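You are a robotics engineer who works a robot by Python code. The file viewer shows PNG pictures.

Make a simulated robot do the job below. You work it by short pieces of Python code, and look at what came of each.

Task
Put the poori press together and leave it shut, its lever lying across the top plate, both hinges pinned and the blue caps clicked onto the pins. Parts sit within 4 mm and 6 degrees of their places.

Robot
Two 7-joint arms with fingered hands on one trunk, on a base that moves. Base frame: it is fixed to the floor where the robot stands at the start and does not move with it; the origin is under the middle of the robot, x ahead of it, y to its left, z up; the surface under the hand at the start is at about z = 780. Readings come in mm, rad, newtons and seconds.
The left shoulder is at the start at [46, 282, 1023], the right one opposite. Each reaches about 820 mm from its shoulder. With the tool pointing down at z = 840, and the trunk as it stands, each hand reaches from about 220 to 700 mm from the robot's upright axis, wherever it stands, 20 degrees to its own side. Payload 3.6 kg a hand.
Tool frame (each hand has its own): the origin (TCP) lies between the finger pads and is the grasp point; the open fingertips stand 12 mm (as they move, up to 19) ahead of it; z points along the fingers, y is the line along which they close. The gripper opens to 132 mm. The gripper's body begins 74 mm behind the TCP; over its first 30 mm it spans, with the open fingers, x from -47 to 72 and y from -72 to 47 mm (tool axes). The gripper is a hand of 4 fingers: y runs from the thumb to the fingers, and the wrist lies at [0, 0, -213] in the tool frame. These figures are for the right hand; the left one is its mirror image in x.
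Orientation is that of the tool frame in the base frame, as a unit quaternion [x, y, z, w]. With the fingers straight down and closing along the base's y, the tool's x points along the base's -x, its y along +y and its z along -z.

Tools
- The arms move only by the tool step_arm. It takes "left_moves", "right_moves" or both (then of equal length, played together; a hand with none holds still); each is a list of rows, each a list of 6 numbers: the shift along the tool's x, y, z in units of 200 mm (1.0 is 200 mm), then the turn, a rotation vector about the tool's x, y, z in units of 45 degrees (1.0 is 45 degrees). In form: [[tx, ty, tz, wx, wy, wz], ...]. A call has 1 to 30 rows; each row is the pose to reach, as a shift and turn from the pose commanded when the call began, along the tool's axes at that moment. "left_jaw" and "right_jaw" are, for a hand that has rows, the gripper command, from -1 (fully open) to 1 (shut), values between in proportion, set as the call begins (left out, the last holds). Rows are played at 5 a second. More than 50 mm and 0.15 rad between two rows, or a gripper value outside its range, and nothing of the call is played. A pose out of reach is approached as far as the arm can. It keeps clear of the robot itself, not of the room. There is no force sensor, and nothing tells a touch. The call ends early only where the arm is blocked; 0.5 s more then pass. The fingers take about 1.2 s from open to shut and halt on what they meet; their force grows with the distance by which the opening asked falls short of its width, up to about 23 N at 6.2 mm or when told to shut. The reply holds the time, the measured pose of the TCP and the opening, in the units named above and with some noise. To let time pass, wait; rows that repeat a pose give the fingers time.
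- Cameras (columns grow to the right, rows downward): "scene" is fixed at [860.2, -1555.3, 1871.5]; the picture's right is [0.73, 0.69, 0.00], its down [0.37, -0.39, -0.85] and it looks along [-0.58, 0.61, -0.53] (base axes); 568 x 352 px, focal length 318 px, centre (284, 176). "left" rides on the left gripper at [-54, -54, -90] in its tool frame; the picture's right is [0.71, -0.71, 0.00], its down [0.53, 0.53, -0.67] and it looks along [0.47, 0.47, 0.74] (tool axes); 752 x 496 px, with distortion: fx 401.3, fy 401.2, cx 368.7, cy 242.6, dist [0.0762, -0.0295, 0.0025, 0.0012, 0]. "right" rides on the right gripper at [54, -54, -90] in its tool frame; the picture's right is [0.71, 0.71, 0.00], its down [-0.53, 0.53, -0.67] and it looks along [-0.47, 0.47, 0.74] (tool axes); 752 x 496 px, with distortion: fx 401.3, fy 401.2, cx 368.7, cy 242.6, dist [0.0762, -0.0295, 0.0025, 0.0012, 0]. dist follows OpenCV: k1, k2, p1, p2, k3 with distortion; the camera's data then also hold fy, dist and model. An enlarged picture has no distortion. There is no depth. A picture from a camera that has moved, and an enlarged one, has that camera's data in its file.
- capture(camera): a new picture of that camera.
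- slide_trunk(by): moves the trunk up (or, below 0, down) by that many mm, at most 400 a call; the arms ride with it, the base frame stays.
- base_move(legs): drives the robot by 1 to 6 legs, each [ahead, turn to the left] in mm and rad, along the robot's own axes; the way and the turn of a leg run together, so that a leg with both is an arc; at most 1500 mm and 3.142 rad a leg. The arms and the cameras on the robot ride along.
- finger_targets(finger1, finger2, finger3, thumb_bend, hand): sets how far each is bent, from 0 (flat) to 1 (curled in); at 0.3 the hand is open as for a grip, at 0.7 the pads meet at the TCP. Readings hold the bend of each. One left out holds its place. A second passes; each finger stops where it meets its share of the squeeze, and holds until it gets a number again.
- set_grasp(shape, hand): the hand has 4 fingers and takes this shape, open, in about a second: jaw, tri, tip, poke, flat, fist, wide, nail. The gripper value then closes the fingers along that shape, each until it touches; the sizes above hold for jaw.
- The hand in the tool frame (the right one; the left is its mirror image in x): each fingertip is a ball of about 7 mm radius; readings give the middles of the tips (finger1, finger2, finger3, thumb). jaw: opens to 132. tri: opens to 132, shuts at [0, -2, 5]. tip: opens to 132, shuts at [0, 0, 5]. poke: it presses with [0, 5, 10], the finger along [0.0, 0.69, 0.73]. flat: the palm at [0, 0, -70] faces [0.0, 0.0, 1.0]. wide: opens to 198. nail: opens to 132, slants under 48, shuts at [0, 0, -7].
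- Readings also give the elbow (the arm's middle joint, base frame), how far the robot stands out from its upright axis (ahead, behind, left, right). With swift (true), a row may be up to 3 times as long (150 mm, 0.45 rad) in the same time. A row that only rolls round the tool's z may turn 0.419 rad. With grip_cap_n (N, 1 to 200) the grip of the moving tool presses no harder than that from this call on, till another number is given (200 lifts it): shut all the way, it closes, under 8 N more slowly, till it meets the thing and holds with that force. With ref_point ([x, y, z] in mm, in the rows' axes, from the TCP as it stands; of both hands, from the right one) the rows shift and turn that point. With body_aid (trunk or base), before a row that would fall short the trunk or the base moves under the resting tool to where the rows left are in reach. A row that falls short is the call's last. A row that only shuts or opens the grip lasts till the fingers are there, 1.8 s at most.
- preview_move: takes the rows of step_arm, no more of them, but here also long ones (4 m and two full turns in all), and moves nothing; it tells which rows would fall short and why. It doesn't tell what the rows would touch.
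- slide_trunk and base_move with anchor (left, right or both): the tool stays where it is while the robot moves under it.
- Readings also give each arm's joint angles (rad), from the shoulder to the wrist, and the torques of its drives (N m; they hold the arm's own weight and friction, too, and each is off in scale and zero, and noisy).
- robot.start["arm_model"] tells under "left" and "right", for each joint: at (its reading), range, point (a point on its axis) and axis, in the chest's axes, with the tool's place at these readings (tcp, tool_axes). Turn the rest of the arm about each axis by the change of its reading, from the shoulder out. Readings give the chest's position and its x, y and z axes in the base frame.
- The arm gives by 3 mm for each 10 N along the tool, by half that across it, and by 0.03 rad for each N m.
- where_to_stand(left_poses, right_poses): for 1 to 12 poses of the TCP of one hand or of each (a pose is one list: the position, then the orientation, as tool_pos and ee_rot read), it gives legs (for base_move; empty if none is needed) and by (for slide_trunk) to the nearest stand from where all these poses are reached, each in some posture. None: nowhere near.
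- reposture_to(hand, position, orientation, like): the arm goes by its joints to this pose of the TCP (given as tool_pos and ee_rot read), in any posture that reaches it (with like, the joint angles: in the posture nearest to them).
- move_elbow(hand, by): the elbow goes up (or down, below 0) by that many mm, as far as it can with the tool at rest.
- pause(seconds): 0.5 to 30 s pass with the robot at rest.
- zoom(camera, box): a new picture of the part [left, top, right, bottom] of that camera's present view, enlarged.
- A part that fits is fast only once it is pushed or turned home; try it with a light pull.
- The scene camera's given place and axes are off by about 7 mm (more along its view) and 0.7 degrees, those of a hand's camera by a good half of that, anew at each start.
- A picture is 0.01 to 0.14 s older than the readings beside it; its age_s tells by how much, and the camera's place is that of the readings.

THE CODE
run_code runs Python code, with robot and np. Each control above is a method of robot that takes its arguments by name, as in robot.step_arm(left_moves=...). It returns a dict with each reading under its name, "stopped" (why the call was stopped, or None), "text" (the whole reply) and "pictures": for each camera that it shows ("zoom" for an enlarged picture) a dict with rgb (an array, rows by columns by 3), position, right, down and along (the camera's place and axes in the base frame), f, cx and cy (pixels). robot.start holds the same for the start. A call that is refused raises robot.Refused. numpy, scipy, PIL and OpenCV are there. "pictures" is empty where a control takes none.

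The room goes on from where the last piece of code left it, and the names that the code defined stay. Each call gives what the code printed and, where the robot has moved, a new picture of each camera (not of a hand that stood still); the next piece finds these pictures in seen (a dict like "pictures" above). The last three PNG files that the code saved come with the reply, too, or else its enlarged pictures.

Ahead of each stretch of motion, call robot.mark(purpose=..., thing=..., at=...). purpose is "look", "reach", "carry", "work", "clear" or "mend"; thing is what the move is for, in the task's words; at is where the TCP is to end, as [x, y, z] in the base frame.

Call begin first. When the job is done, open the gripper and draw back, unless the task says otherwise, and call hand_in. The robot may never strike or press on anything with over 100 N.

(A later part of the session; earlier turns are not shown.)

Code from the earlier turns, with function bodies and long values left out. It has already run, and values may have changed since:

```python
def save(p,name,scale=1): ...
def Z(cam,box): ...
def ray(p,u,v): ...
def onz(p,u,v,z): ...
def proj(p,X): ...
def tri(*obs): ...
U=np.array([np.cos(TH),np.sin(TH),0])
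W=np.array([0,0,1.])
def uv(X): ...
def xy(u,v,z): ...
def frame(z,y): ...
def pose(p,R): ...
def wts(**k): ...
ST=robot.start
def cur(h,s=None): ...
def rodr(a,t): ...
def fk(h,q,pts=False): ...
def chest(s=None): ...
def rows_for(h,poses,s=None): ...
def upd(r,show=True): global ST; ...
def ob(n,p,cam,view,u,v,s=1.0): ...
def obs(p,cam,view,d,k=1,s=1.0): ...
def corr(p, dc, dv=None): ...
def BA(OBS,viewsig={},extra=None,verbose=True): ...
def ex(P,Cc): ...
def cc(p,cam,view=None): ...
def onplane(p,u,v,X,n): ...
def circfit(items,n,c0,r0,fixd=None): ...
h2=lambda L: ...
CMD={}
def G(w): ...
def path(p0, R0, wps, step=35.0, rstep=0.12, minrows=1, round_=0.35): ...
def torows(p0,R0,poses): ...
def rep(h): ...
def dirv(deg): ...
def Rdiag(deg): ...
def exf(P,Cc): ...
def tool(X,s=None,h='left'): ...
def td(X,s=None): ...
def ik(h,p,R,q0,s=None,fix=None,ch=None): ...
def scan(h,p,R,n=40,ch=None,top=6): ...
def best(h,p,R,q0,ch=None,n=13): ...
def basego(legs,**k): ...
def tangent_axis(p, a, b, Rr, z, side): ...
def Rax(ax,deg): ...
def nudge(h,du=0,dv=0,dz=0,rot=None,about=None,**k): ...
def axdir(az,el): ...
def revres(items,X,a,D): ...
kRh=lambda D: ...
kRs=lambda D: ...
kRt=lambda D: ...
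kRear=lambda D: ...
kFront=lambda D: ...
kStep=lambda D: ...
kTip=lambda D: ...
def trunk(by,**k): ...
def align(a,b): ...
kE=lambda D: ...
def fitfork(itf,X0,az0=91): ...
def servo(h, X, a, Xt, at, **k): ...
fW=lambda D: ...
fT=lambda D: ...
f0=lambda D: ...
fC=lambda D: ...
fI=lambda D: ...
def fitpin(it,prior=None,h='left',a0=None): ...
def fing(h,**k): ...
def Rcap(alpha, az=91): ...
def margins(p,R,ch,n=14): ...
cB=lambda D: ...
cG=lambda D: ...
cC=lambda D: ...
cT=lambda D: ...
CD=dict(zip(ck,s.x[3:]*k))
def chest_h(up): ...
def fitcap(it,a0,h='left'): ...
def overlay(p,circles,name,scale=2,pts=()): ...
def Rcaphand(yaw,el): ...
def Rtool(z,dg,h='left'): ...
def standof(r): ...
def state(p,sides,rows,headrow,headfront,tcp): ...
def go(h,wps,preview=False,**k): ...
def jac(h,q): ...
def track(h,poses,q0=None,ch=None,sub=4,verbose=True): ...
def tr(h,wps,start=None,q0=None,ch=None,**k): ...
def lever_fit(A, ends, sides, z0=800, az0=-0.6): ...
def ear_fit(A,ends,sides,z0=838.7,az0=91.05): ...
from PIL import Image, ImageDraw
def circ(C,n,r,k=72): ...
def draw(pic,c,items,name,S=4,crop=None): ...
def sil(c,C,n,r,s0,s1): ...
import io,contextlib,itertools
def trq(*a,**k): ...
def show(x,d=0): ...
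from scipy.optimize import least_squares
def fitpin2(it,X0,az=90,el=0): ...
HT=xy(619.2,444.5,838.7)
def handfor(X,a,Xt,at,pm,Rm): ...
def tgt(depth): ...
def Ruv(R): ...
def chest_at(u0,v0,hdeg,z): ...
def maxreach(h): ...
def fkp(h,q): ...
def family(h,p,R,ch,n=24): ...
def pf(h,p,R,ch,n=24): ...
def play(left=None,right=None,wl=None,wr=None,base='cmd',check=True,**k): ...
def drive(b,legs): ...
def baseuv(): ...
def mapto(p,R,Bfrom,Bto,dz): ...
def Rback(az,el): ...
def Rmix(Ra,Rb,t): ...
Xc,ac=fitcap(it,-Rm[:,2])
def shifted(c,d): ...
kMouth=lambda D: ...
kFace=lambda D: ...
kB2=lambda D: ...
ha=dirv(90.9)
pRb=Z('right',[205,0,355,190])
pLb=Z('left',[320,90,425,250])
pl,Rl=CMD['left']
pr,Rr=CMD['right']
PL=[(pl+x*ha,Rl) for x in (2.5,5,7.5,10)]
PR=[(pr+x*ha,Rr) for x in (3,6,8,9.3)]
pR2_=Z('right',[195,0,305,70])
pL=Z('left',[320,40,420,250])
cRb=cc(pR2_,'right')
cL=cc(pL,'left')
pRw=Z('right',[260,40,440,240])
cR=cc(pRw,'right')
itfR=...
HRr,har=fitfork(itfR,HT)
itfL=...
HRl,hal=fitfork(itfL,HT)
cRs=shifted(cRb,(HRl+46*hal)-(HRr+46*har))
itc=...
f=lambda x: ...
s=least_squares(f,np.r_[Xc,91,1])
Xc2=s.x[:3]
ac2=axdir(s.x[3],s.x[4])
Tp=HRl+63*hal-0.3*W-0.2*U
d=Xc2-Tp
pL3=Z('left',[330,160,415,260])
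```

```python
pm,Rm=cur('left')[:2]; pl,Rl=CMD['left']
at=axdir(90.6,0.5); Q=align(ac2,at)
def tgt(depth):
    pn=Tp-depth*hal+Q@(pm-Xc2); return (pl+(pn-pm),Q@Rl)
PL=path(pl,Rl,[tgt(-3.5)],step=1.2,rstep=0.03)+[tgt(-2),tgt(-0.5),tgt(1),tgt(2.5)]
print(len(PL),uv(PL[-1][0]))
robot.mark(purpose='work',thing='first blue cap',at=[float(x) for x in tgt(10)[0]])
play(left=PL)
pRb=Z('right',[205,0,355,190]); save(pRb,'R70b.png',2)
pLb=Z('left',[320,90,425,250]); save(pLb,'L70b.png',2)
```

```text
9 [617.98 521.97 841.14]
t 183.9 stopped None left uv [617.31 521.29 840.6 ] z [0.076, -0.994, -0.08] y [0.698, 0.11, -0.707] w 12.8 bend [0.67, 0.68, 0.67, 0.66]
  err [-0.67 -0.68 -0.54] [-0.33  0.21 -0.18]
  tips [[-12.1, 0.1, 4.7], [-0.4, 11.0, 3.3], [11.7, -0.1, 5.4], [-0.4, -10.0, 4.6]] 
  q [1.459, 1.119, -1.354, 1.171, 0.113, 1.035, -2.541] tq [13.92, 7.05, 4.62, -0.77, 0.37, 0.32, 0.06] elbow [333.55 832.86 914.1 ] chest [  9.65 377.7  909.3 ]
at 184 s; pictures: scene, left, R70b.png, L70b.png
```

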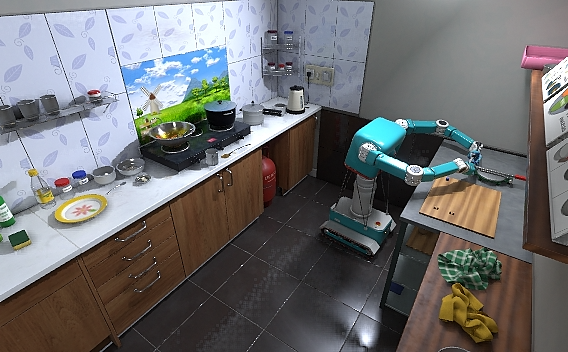

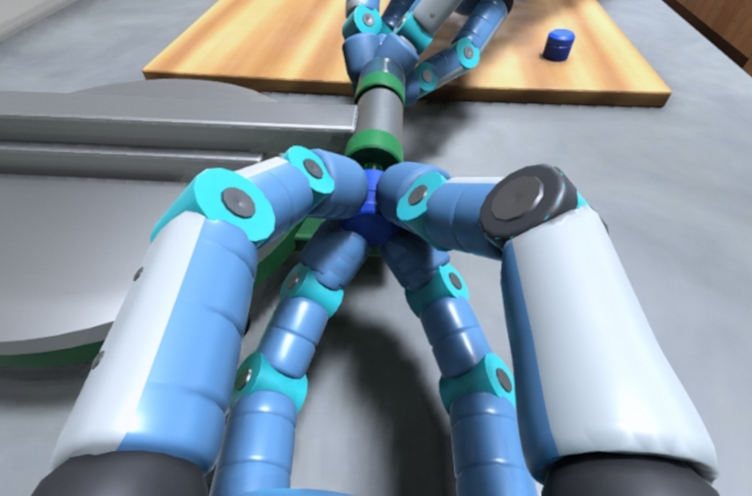

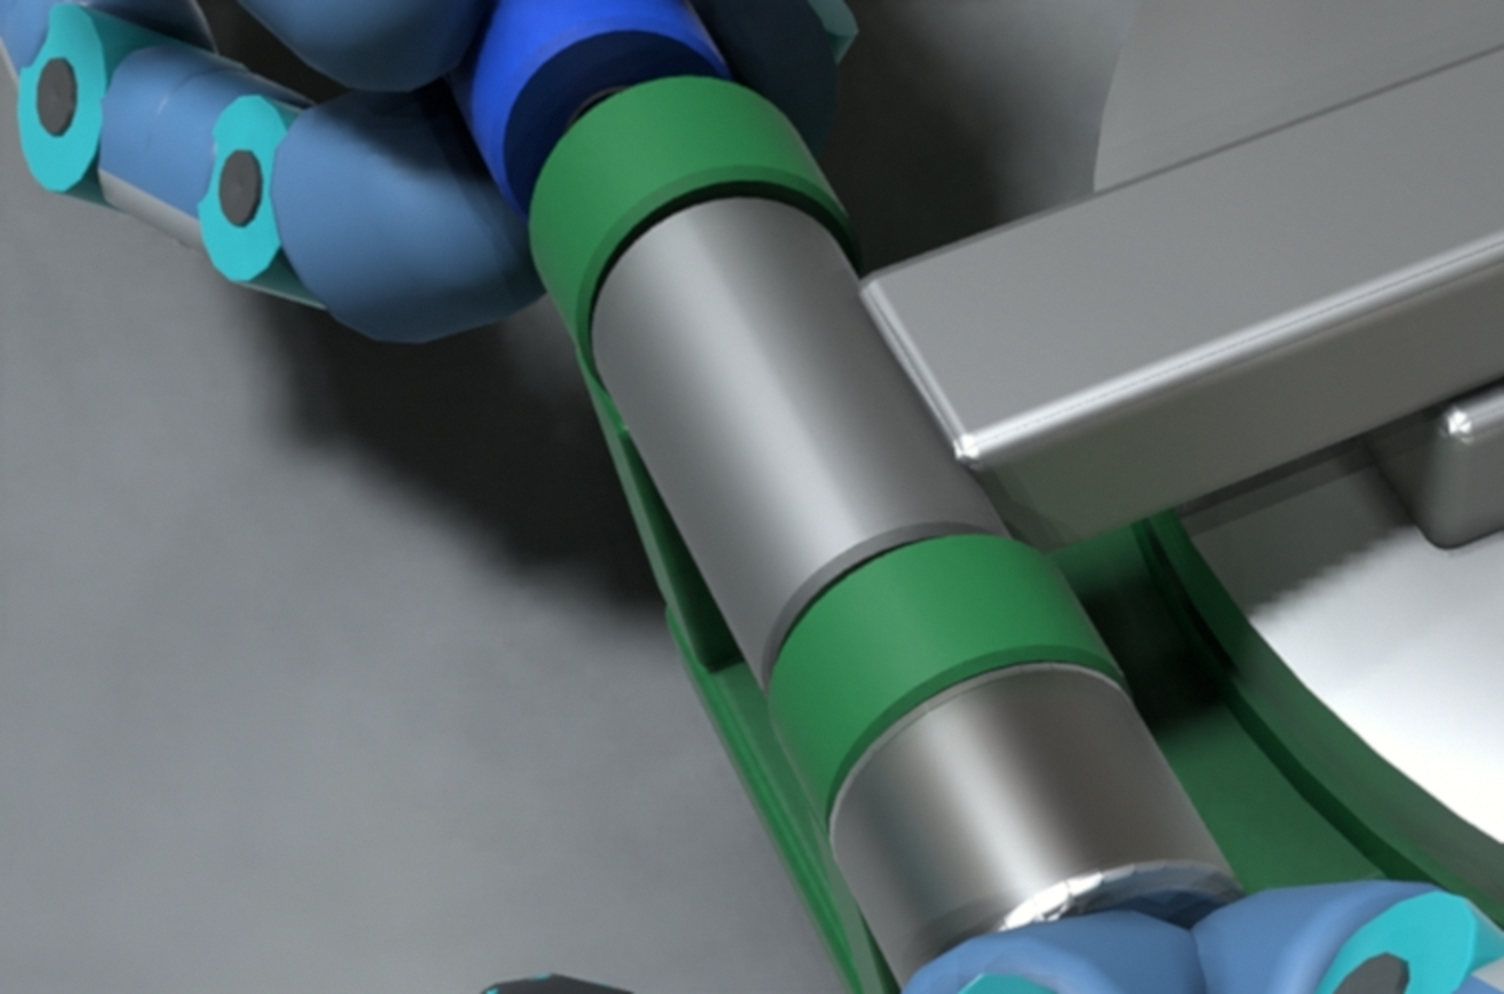

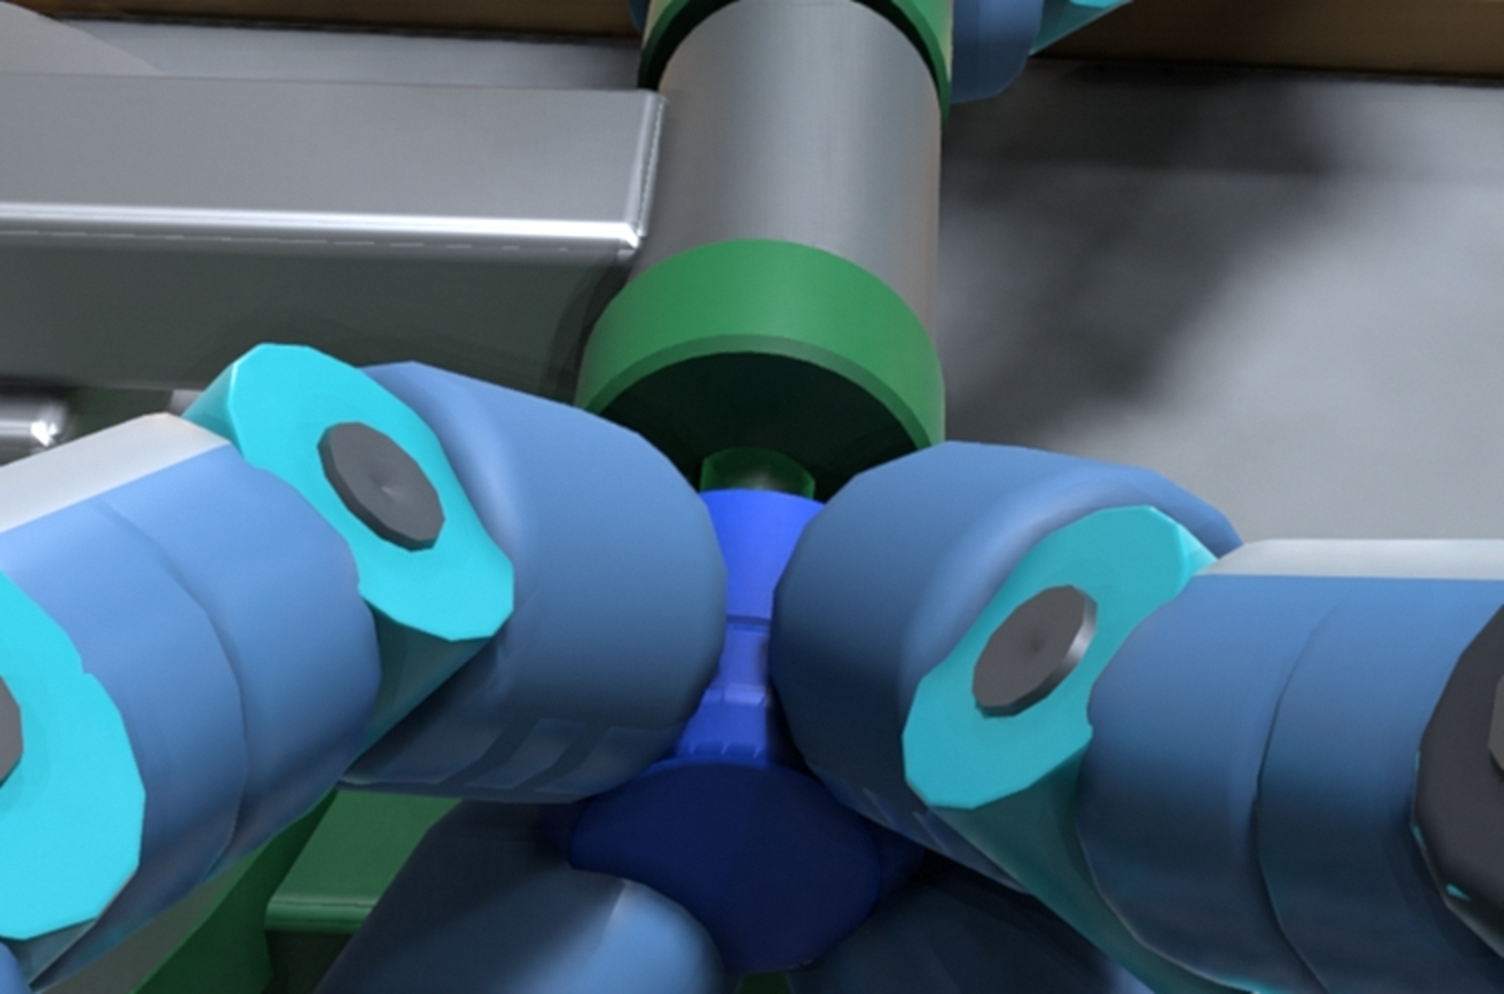

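```python
def edges(p,col=378):
    a=p['rgb'][:,col-3:col+4].astype(float).mean(1)
    g=(a[:,1]>a[:,0]+25)&(a[:,1]>a[:,2]+20); b=(a[:,2]>a[:,1]+60)&(a[:,2]>150)
    rb=np.argmax(b[200:])+200; gi=np.where(g[60:rb])[0]+60
    runs=np.split(gi,np.where(np.diff(gi)>3)[0]+1); runs=[(r[0],r[-1]) for r in runs if len(r)>3]
    return runs,rb
def stage(dl,dr,tag):
    pl,Rl=CMD['left']; pr,Rr=CMD['right']; n=3
    with contextlib.redirect_stdout(io.StringIO()):
        play(left=[(pl-dl*ha*(i+1)/n,Rl) for i in range(n)],right=[(pr+dr*ha*(i+1)/n,Rr) for i in range(n)])
    a=Z('left',[320,90,425,250]); b=Z('right',[205,0,355,190]); PICS[tag]=(a,b)
    print(tag,ST['stopped'],'cmdL %.1f L %.1f cmdR %.1f R %.1f'%(uv(CMD['left'][0])[1],uv(cur('left')[0])[1],uv(CMD['right'][0])[1],uv(cur('right')[0])[1]),'tqL',ST['left_joint torques'][:4],'tqR',ST['right_joint torques'][:4],edges(a))
PICS={}
print('start',edges(pLb),ST['left_joint torques'][:4],ST['right_joint torques'][:4])
stage(3,0.5,'a'); stage(3,0.5,'b'); stage(3,1,'c')
def montage(tags,name):
    im=np.vstack([np.hstack([PICS[t][0]['rgb'][80:496,226:526] for t in tags]),np.hstack([PICS[t][1]['rgb'][0:496,230:640][::1,::1][:496,:410][:, :300] for t in tags])])
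    Image.fromarray(im).save(name)
montage('abc','m.png')
```

```text
start ([(np.int64(120), np.int64(175))], np.int64(245)) [13.92, 7.05, 4.62, -0.77] [15.32, 1.05, 5.78, 2.39]
a None cmdL 519.0 L 519.5 cmdR 417.0 R 413.4 tqL [15.06, 7.0, 4.85, -0.97] tqR [15.01, 0.8, 5.31, 2.68] ([(np.int64(133), np.int64(189))], np.int64(244))
b None cmdL 516.0 L 516.7 cmdR 417.5 R 413.4 tqL [13.97, 5.7, 4.36, -0.83] tqR [14.53, 1.29, 5.19, 2.78] ([(np.int64(143), np.int64(201))], np.int64(244))
c None cmdL 513.0 L 514.7 cmdR 418.5 R 413.5 tqL [14.03, 4.75, 3.67, 0.18] tqR [15.81, -0.2, 5.71, 3.0] ([(np.int64(158), np.int64(216))], np.int64(244))
at 187 s; pictures: scene, left, m.png
```

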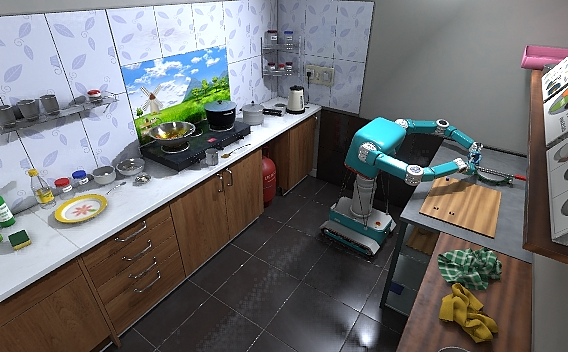

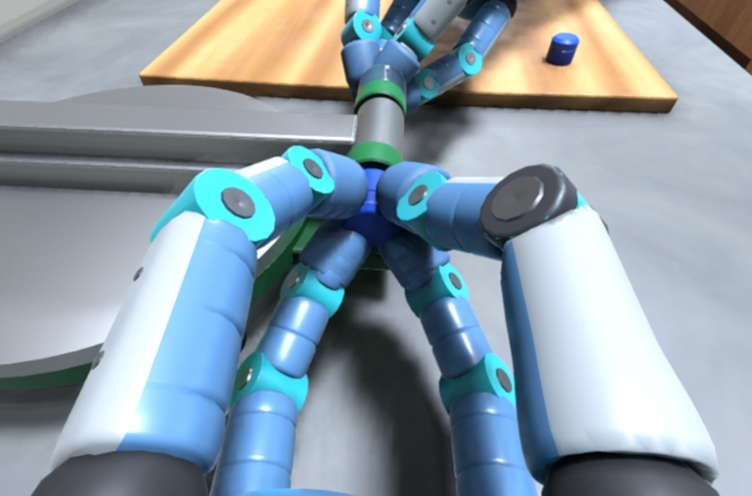

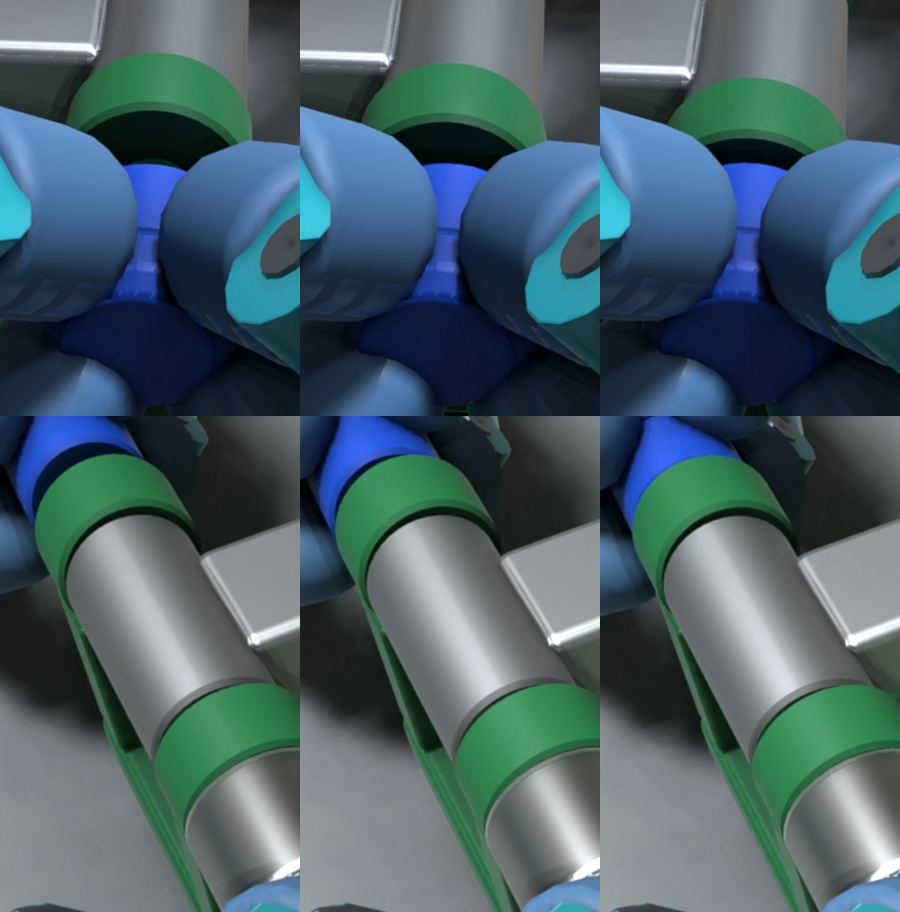

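```python
stage(3,2.5,'d'); stage(3.5,3.5,'e'); stage(3.5,3.5,'f')
montage('def','m.png'); rep('left'); rep('right')
save(PICS['f'][1],'R71.png',2)
```

```text
d None cmdL 510.0 L 514.5 cmdR 421.0 R 413.6 tqL [14.8, 2.86, 4.24, 1.41] tqR [16.32, -2.33, 5.75, 3.37] ([(np.int64(159), np.int64(217))], np.int64(245))
e None cmdL 506.5 L 514.6 cmdR 424.5 R 414.2 tqL [16.0, -0.6, 4.43, 2.53] tqR [17.25, -5.55, 5.75, 5.22] ([(np.int64(162), np.int64(220))], np.int64(245))
f None cmdL 503.0 L 514.1 cmdR 428.0 R 414.3 tqL [16.98, -3.43, 5.14, 4.35] tqR [16.98, -8.61, 5.98, 5.8] ([(np.int64(164), np.int64(223))], np.int64(247))
t 190.5 stopped None left uv [617.45 514.13 841.9 ] z [0.09, -0.992, -0.091] y [0.701, 0.128, -0.702] w 13.9 bend [0.67, 0.68, 0.67, 0.66]
  err [-0.83 11.16  0.76] [ 0.29 -0.1   0.61]
  tips [[-12.1, 0.1, 4.7], [-0.4, 11.0, 3.3], [11.7, -0.1, 5.4], [-0.5, -10.7, 3.4]] 
  q [1.482, 1.112, -1.388, 1.182, 0.131, 1.004, -2.552] tq [16.98, -3.43, 5.14, 4.35, 0.34, 0.15, 0.07] elbow [336.11 830.32 920.7 ] chest [  7.89 376.51 910.8 ]
t 190.5 stopped None right uv [621.48 414.33 839.3 ] z [0.393, 0.812, -0.432] y [0.503, -0.583, -0.638] w 0.0 bend [0.7, 0.7, 0.7, 0.71]
  err [  1.28 -13.63   0.8 ] [-0.49  0.13 -0.56]
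  tips [[4.7, -0.4, 5.4], [0.2, 6.4, 7.3], [-4.3, -0.6, 6.0], [0.1, -4.6, 3.5]] 
  q [1.623, 0.51, -1.073, 1.175, 1.801, -0.62, 1.93] tq [16.98, -8.61, 5.98, 5.8, 1.17, 2.18, -0.07] elbow [328.1  43.9 902.4] chest [  7.89 376.51 910.8 ]
at 191 s; pictures: scene, m.png, R71.png
```

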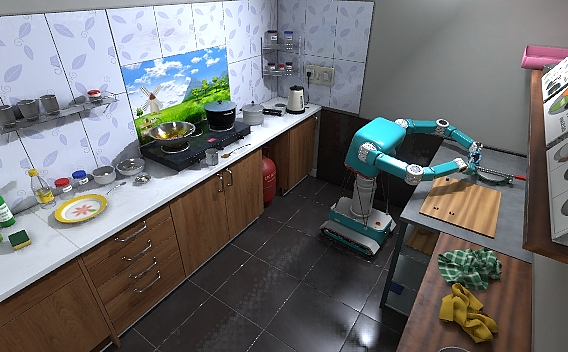

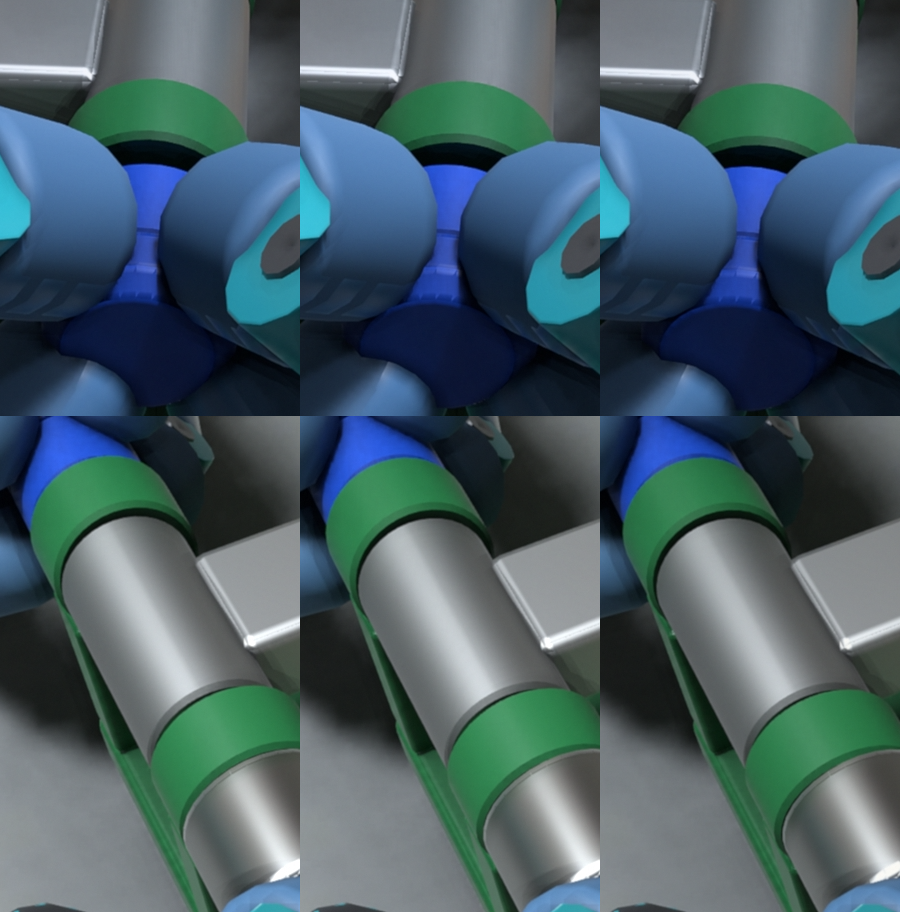

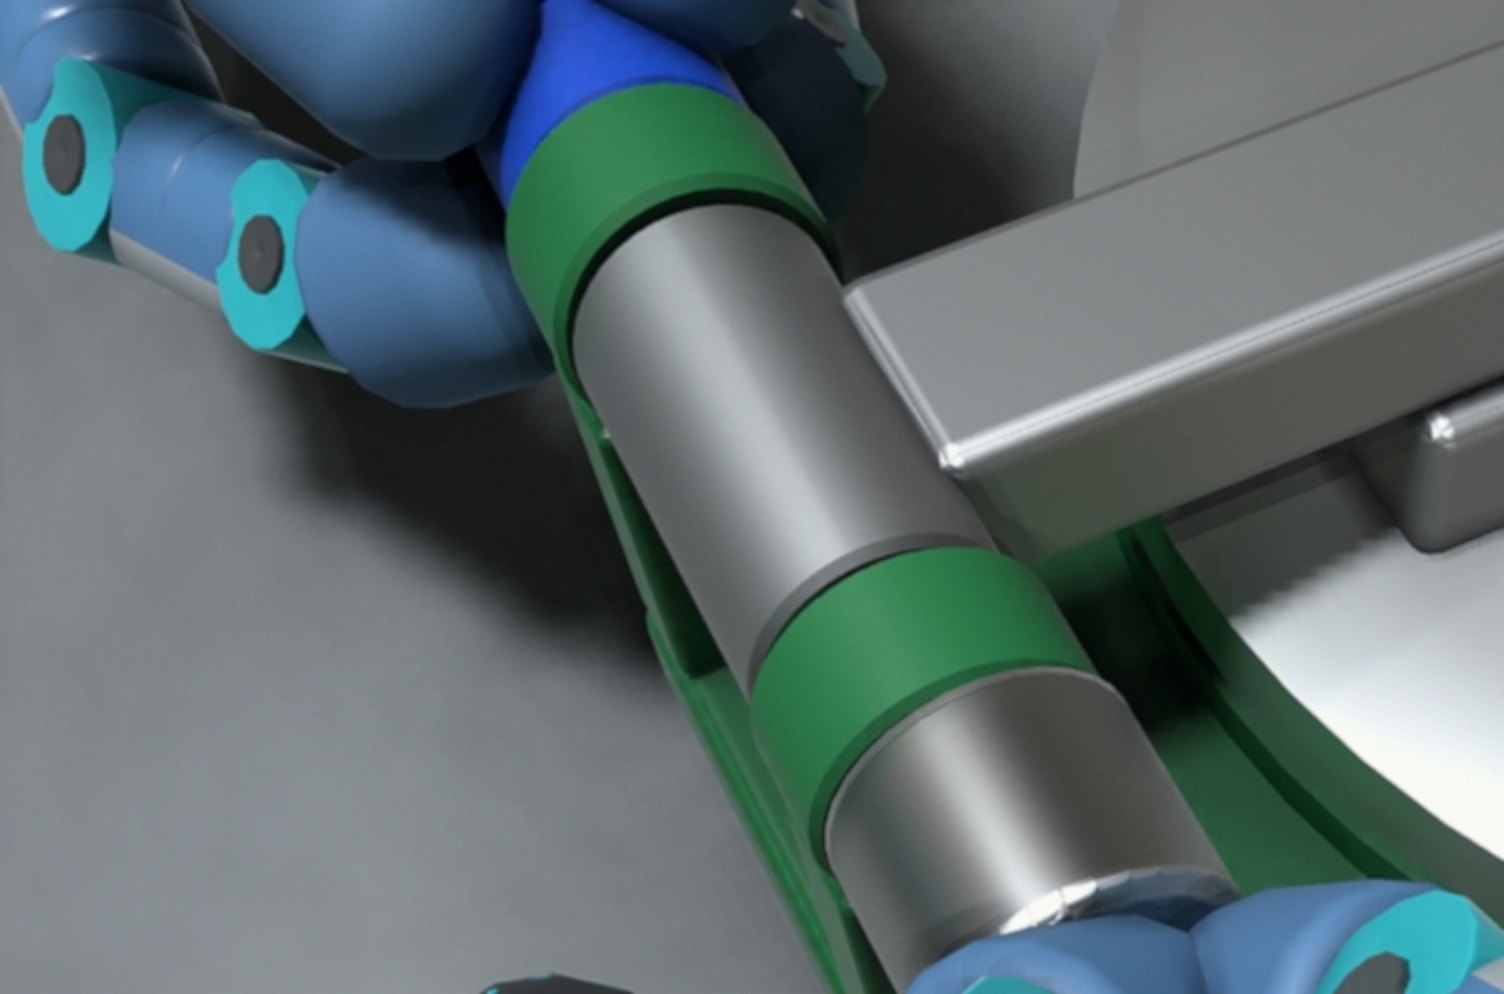

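```python
stage(6,6,'g'); rep('left'); rep('right')
pL=Z('left',[320,40,420,250]); save(pL,'L72.png',2)
save(PICS['g'][1],'R72.png',2)
```

```text
g None cmdL 497.0 L 513.8 cmdR 434.0 R 413.8 tqL [18.06, -9.39, 5.95, 6.13] tqR [19.17, -14.28, 6.5, 8.81] ([(np.int64(165), np.int64(225))], np.int64(249))
t 191.4 stopped None left uv [618.   513.82 840.6 ] z [0.092, -0.991, -0.093] y [0.7, 0.131, -0.702] w 14.2 bend [0.67, 0.69, 0.67, 0.66]
  err [-0.38 16.85 -0.54] [ 0.42 -0.04  0.75]
  tips [[-12.1, 0.1, 4.7], [-0.7, 11.2, 3.2], [11.7, -0.1, 5.4], [0.4, -11.2, 2.7]] 
  q [1.487, 1.117, -1.386, 1.19, 0.127, 0.993, -2.545] tq [18.06, -9.39, 5.95, 6.13, 0.54, -0.2, 0.03] elbow [334.69 830.9  918.7 ] chest [  8.41 378.14 907.  ]
t 191.4 stopped None right uv [622.69 413.79 839.6 ] z [0.398, 0.808, -0.435] y [0.503, -0.589, -0.633] w 0.0 bend [0.7, 0.7, 0.71, 0.72]
  err [  2.59 -20.17   1.1 ] [-0.82 -0.05 -0.79]
  tips [[4.7, -0.4, 5.4], [0.2, 6.4, 7.3], [-4.3, -0.6, 6.0], [0.1, -4.6, 3.5]] 
  q [1.653, 0.518, -1.115, 1.171, 1.833, -0.599, 1.936] tq [19.17, -14.28, 6.5, 8.81, 1.97, 2.68, 0.03] elbow [330.49  41.5  905.8 ] chest [  8.41 378.14 907.  ]
at 191 s; pictures: scene, L72.png, R72.png
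```

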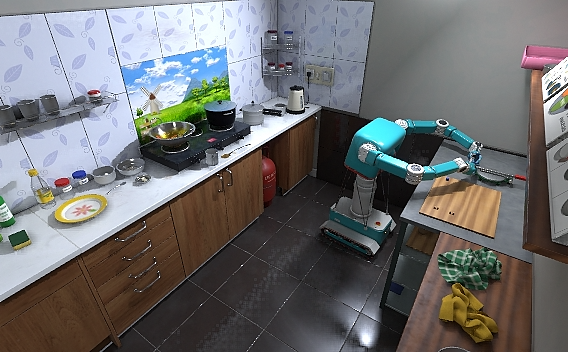

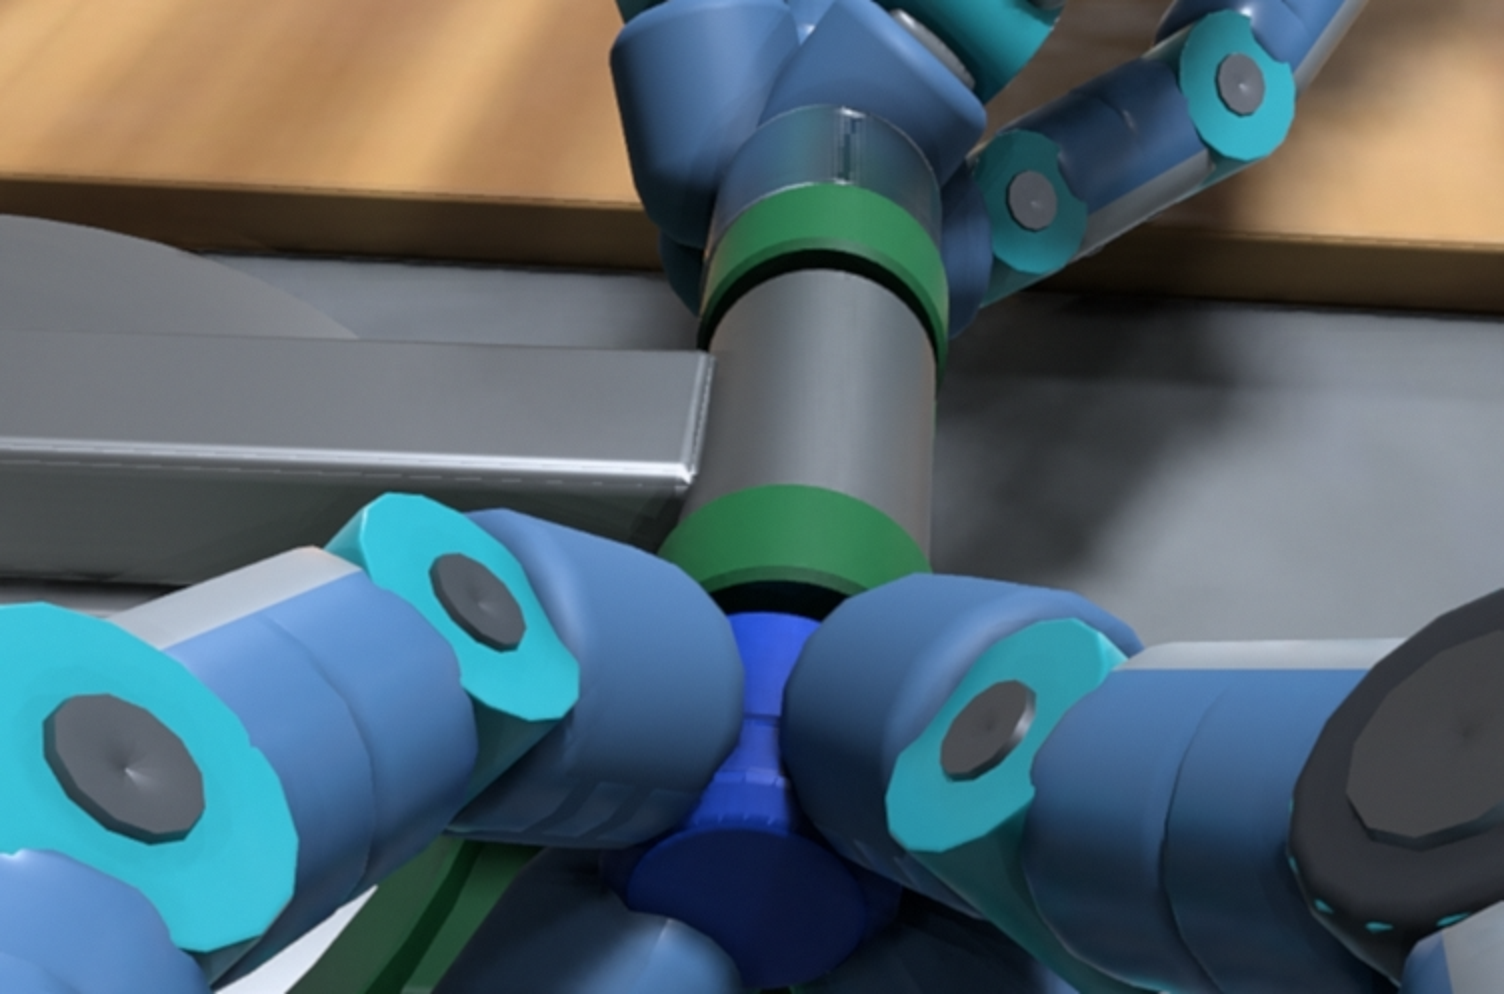

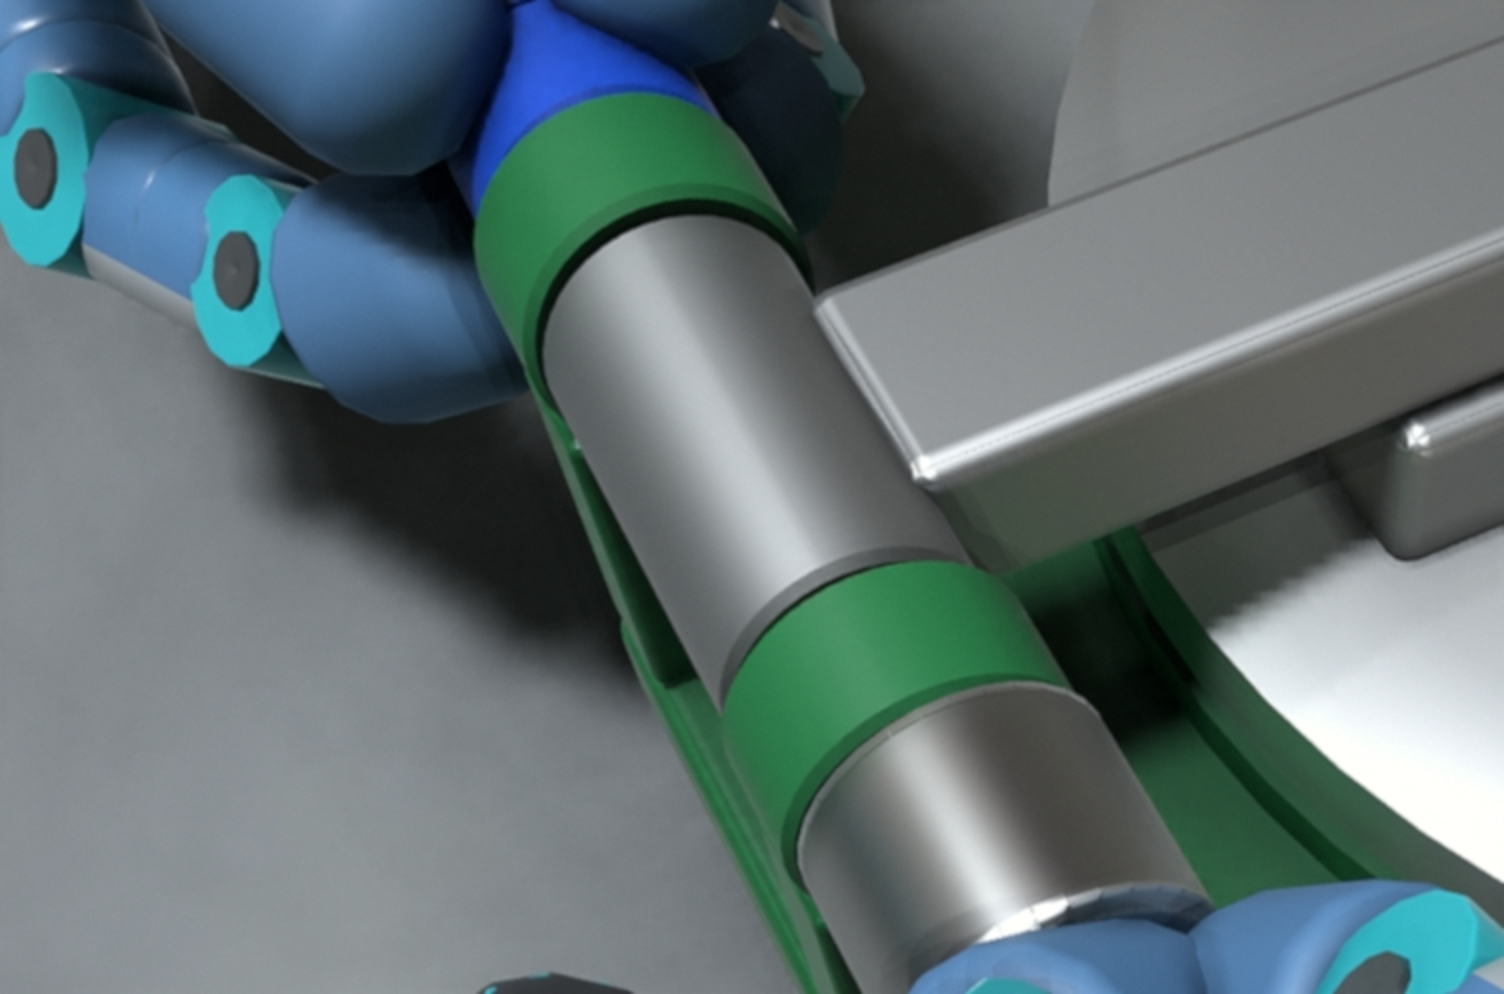

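```python
cL=cc(pL,'left')
itfL=[(cL,'side',kE,[(700,310),(949,340)]),(cL,'rim',f0,[(835,184)]),(cL,'rim',fT,[(828,235)]),(cL,'rim',fI,[(800,485),(660,550),(930,570)]),(cL,'rim',fW,[(785,566)])]
HRl,hal=fitfork(itfL,HT)
itc=[(cL,'rim',cG,[(762,715)]),(cL,'rim',cC,[(757,770),(603,870),(903,890)]),(cL,'rim',cT,[(628,890),(869,900),(750,829),(755,987)]),(cL,'rim',kB2,[(770,612)])]
f=lambda x: revres(itc,HRl+x[0]*hal+x[1]*W+x[2]*U,hal,CD)
s=least_squares(f,[54,0,0]); print('mouth from near face',s.x,np.round(s.fun,2))
pl,Rl=CMD['left']; pr,Rr=CMD['right']
n=7
PL=[(pl+(514.6+2.6-497.0)*ha*(i+1)/n,Rl) for i in range(n)]
PR=[(pr-x*ha,Rr) for x in (3.3,6.6,10,13.3,17,22,27)]
robot.mark(purpose='work',thing='first blue cap, light pull',at=[float(x) for x in PL[-1][0]])
play(left=PL,right=PR)
a=Z('left',[320,90,425,250]); b=Z('right',[205,0,355,190]); print(edges(a)); save(a,'L73.png',2); save(b,'R73.png',2)
```

```text
hole [619.36 446.13 840.48] 91.02418821300053 0.15
mouth from near face [54.47  0.36  0.49] [ 0.04 -0.17 -0.34 -0.29  0.42  0.39 -0.14 -0.02  0.09]
t 193.1 stopped None left uv [616.93 514.64 842.4 ] z [0.076, -0.994, -0.084] y [0.7, 0.113, -0.705] w 14.1 bend [0.67, 0.68, 0.67, 0.66]
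  err [-1.12 -2.53  1.26] [-0.08  0.09 -0.17]
  tips [[-12.1, 0.1, 4.7], [0.5, 11.5, 4.3], [11.7, -0.1, 5.4], [0.2, -9.8, 3.4]] 
  q [1.48, 1.115, -1.374, 1.182, 0.124, 1.019, -2.543] tq [12.61, 8.31, 4.15, -1.69, 0.07, 0.7, 0.02] elbow [334.41 828.41 916.2 ] chest [ 10.1  377.41 907.5 ]
t 193.1 stopped None right uv [619.91 405.77 839.  ] z [0.386, 0.819, -0.424] y [0.51, -0.573, -0.642] w 0.0 bend [0.7, 0.7, 0.7, 0.71]
  err [-0.61 -1.19  0.5 ] [0. 0. 0.]
  tips [[4.7, -0.4, 5.4], [0.2, 6.4, 7.3], [-4.3, -0.6, 6.0], [0.1, -4.6, 3.5]] 
  q [1.627, 0.543, -1.087, 1.203, 1.847, -0.609, 1.906] tq [13.83, 3.57, 5.64, 0.88, 0.22, 0.58, -0.07] elbow [330.87  29.82 902.3 ] chest [ 10.1  377.41 907.5 ]
([(np.int64(161), np.int64(221))], np.int64(245))
at 193 s; pictures: scene, right, L73.png, R73.png
```

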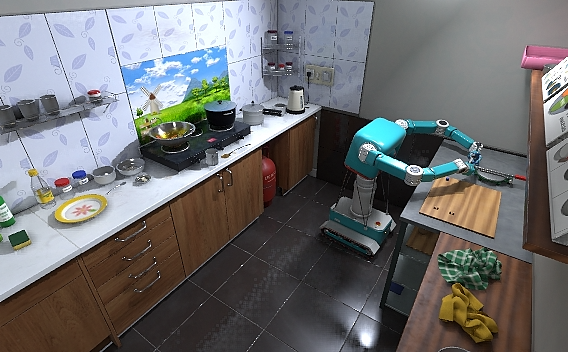

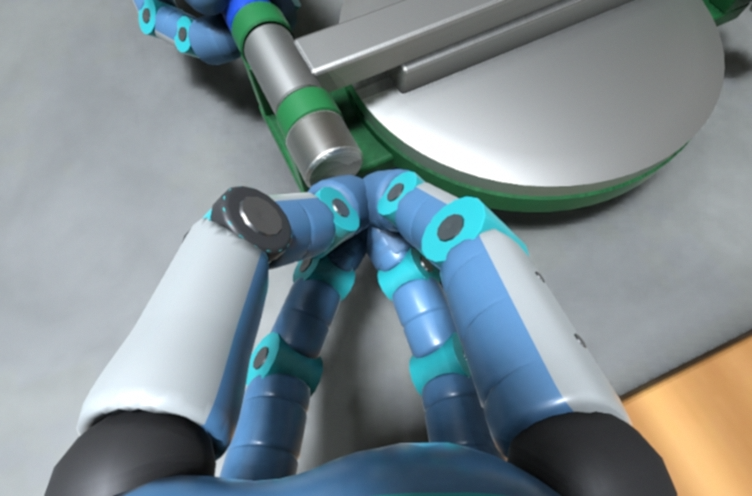

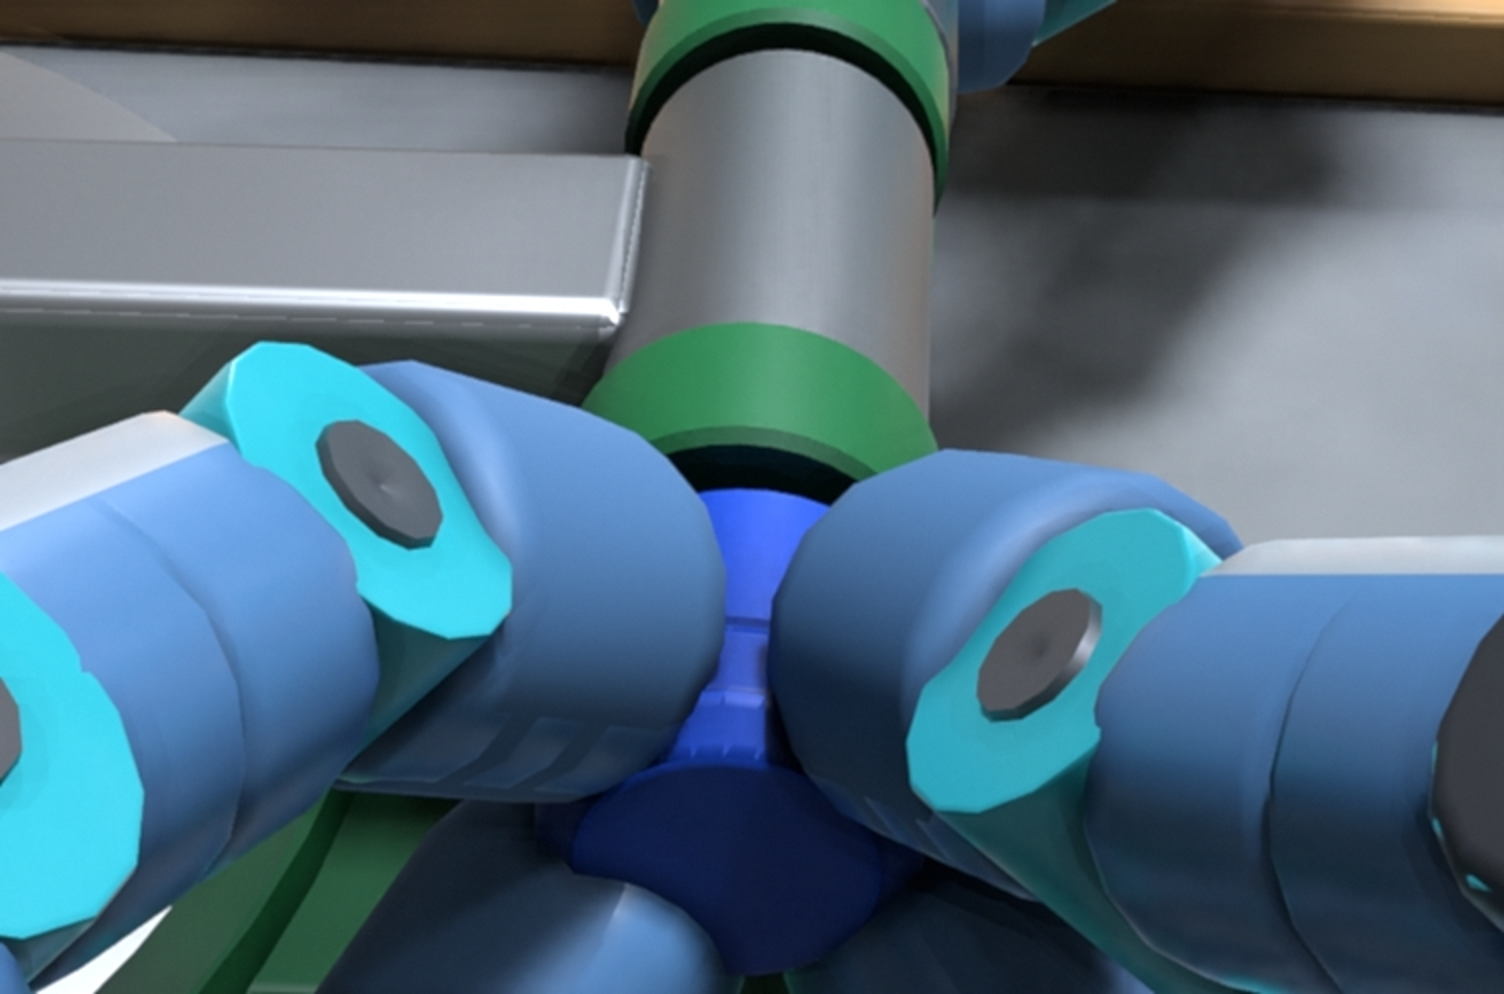

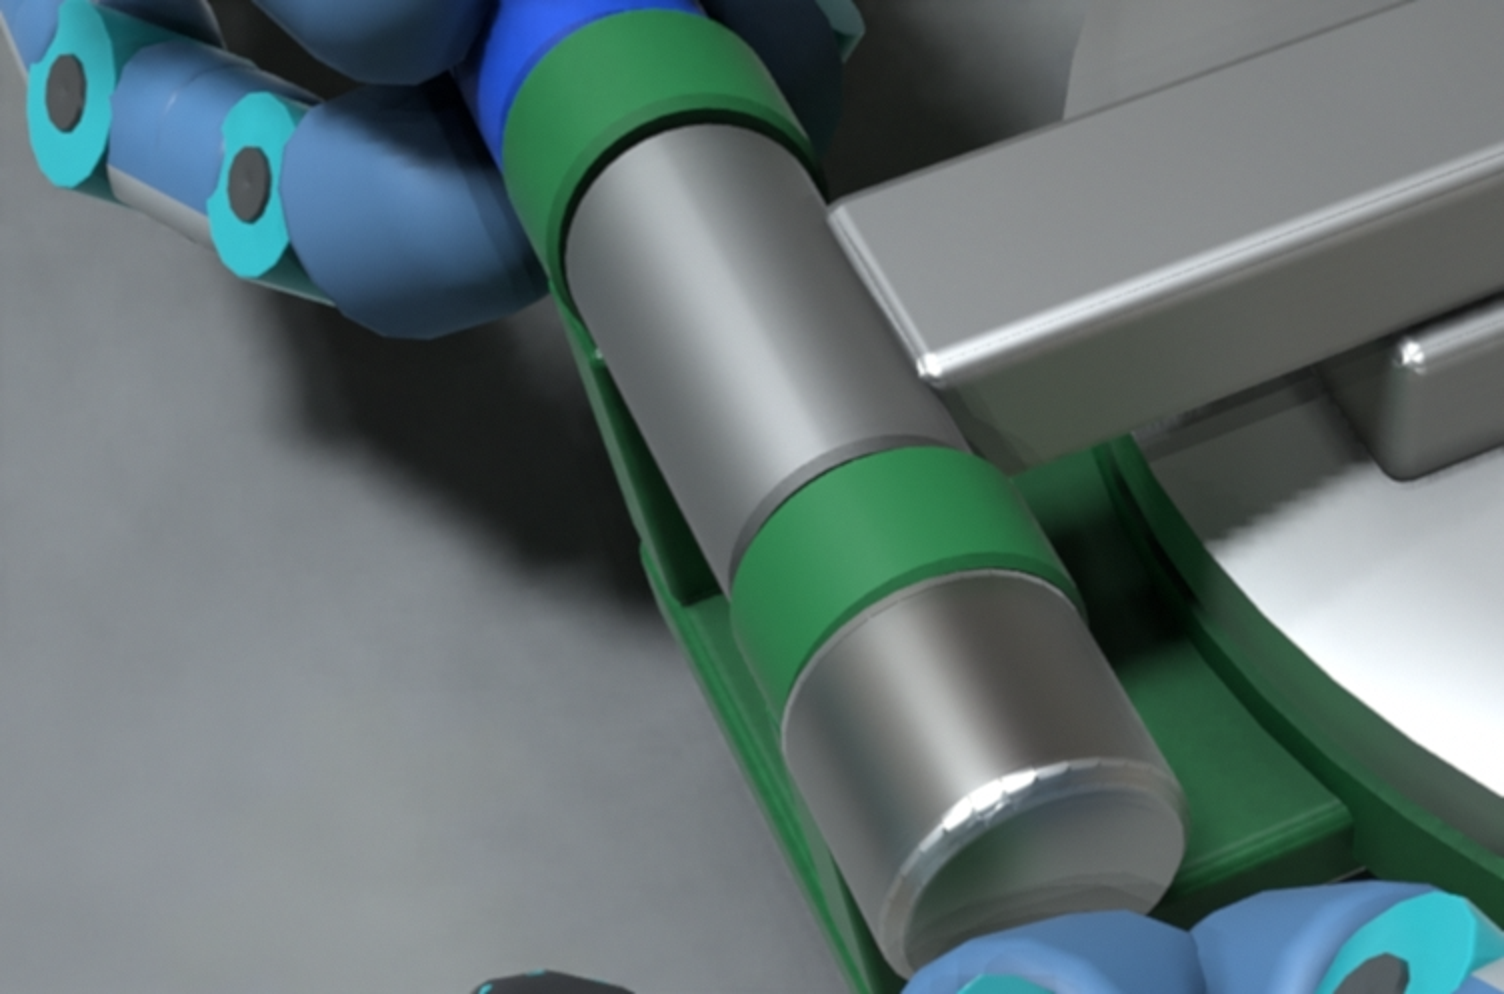

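```python
def pv(h,p,R,quiet=True):
    p0,R0=CMD[h]
    P=path(p0,R0,[(p,R)],step=40,rstep=0.14)
    t=robot.preview_move(**{h+'_moves':torows(p0,R0,P[:30] if len(P)<=30 else P[::2]+[P[-1]])})['text']
    return t
b=baseuv(); fw=dirv(np.degrees(b[2]))
def Rc2(yaw,el): return Rcaphand(yaw,el)
for d in (110,120,130):
    print('d',d,'corner u',round(b[0]+d*fw@U+250*np.cos(b[2])-215*np.sin(b[2])))
    for yaw in (4,8,12):
        t=pv('left',xy(828.5,536,823.5)-d*fw,Rc2(yaw,6)); print('  L',yaw,'OK' if 'every row' in t else t[:230].replace('\n',' '))
    for az,el in ((50,30),(40,33),(35,38)):
        t=pv('right',xy(831,428,822)-d*fw,Rback(az,el)); print('  R',az,el,'OK' if 'every row' in t else t[:230].replace('\n',' '))
ps=Z('scene',[320,180,440,290]); save(ps,'S74.png',2)
```

```text
d 110 corner u 350
  L 4 left hand would fall short: row 3, 4 (row 3: the arm is stretched; short by 15.0 mm and 0.0 rad; the last pose is in reach with the trunk moved by -100.0 mm; with body_aid the robot looks for a place from which the rows are in rea
  L 8 left hand would fall short: row 4 (row 4: the arm is stretched; short by 20.0 mm and 0.017 rad; the last pose is in reach with the trunk moved by -50.0 mm; with body_aid the robot looks for a place from which the rows are in reach
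  L 12 left hand would fall short: row 4 (row 4: the arm is stretched; short by 4.0 mm and 0.0 rad; the last pose is in reach with the trunk moved by -50.0 mm; with body_aid the robot looks for a place from which the rows are in reach) l
  R 50 30 right hand would fall short: row 4 (row 4: the arm is stretched; short by 7.0 mm and 0.017 rad; the last pose is in reach with the trunk moved by -50.0 mm; with body_aid the robot looks for a place from which the rows are in reach
  R 40 33 OK
  R 35 38 right hand would fall short: row 6 (row 6: the arm is stretched; short by 7.0 mm and 0.035 rad; the last pose is in reach with the trunk moved by -150.0 mm; with body_aid the robot looks for a place from which the rows are in reac
d 120 corner u 360
  L 4 left hand would fall short: row 3, 4 (row 3: the arm is stretched; short by 7.0 mm and 0.0 rad; the last pose is in reach with the trunk moved by -100.0 mm; with body_aid the robot looks for a place from which the rows are in reac
  L 8 left hand would fall short: row 4 (row 4: the arm is stretched; short by 10.0 mm and 0.0 rad; the last pose is in reach with the trunk moved by -50.0 mm; with body_aid the robot looks for a place from which the rows are in reach) 
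  L 12 OK
  R 50 30 OK
  R 40 33 OK
  R 35 38 OK
d 130 corner u 370
  L 4 left hand would fall short: row 4 (row 4: the arm is stretched; short by 14.0 mm and 0.0 rad; the last pose is in reach with the trunk moved by -50.0 mm; with body_aid the robot looks for a place from which the rows are in reach) 
  L 8 OK
  L 12 OK
  R 50 30 OK
  R 40 33 OK
  R 35 38 OK
at 193 s; pictures: scene, S74.png
```

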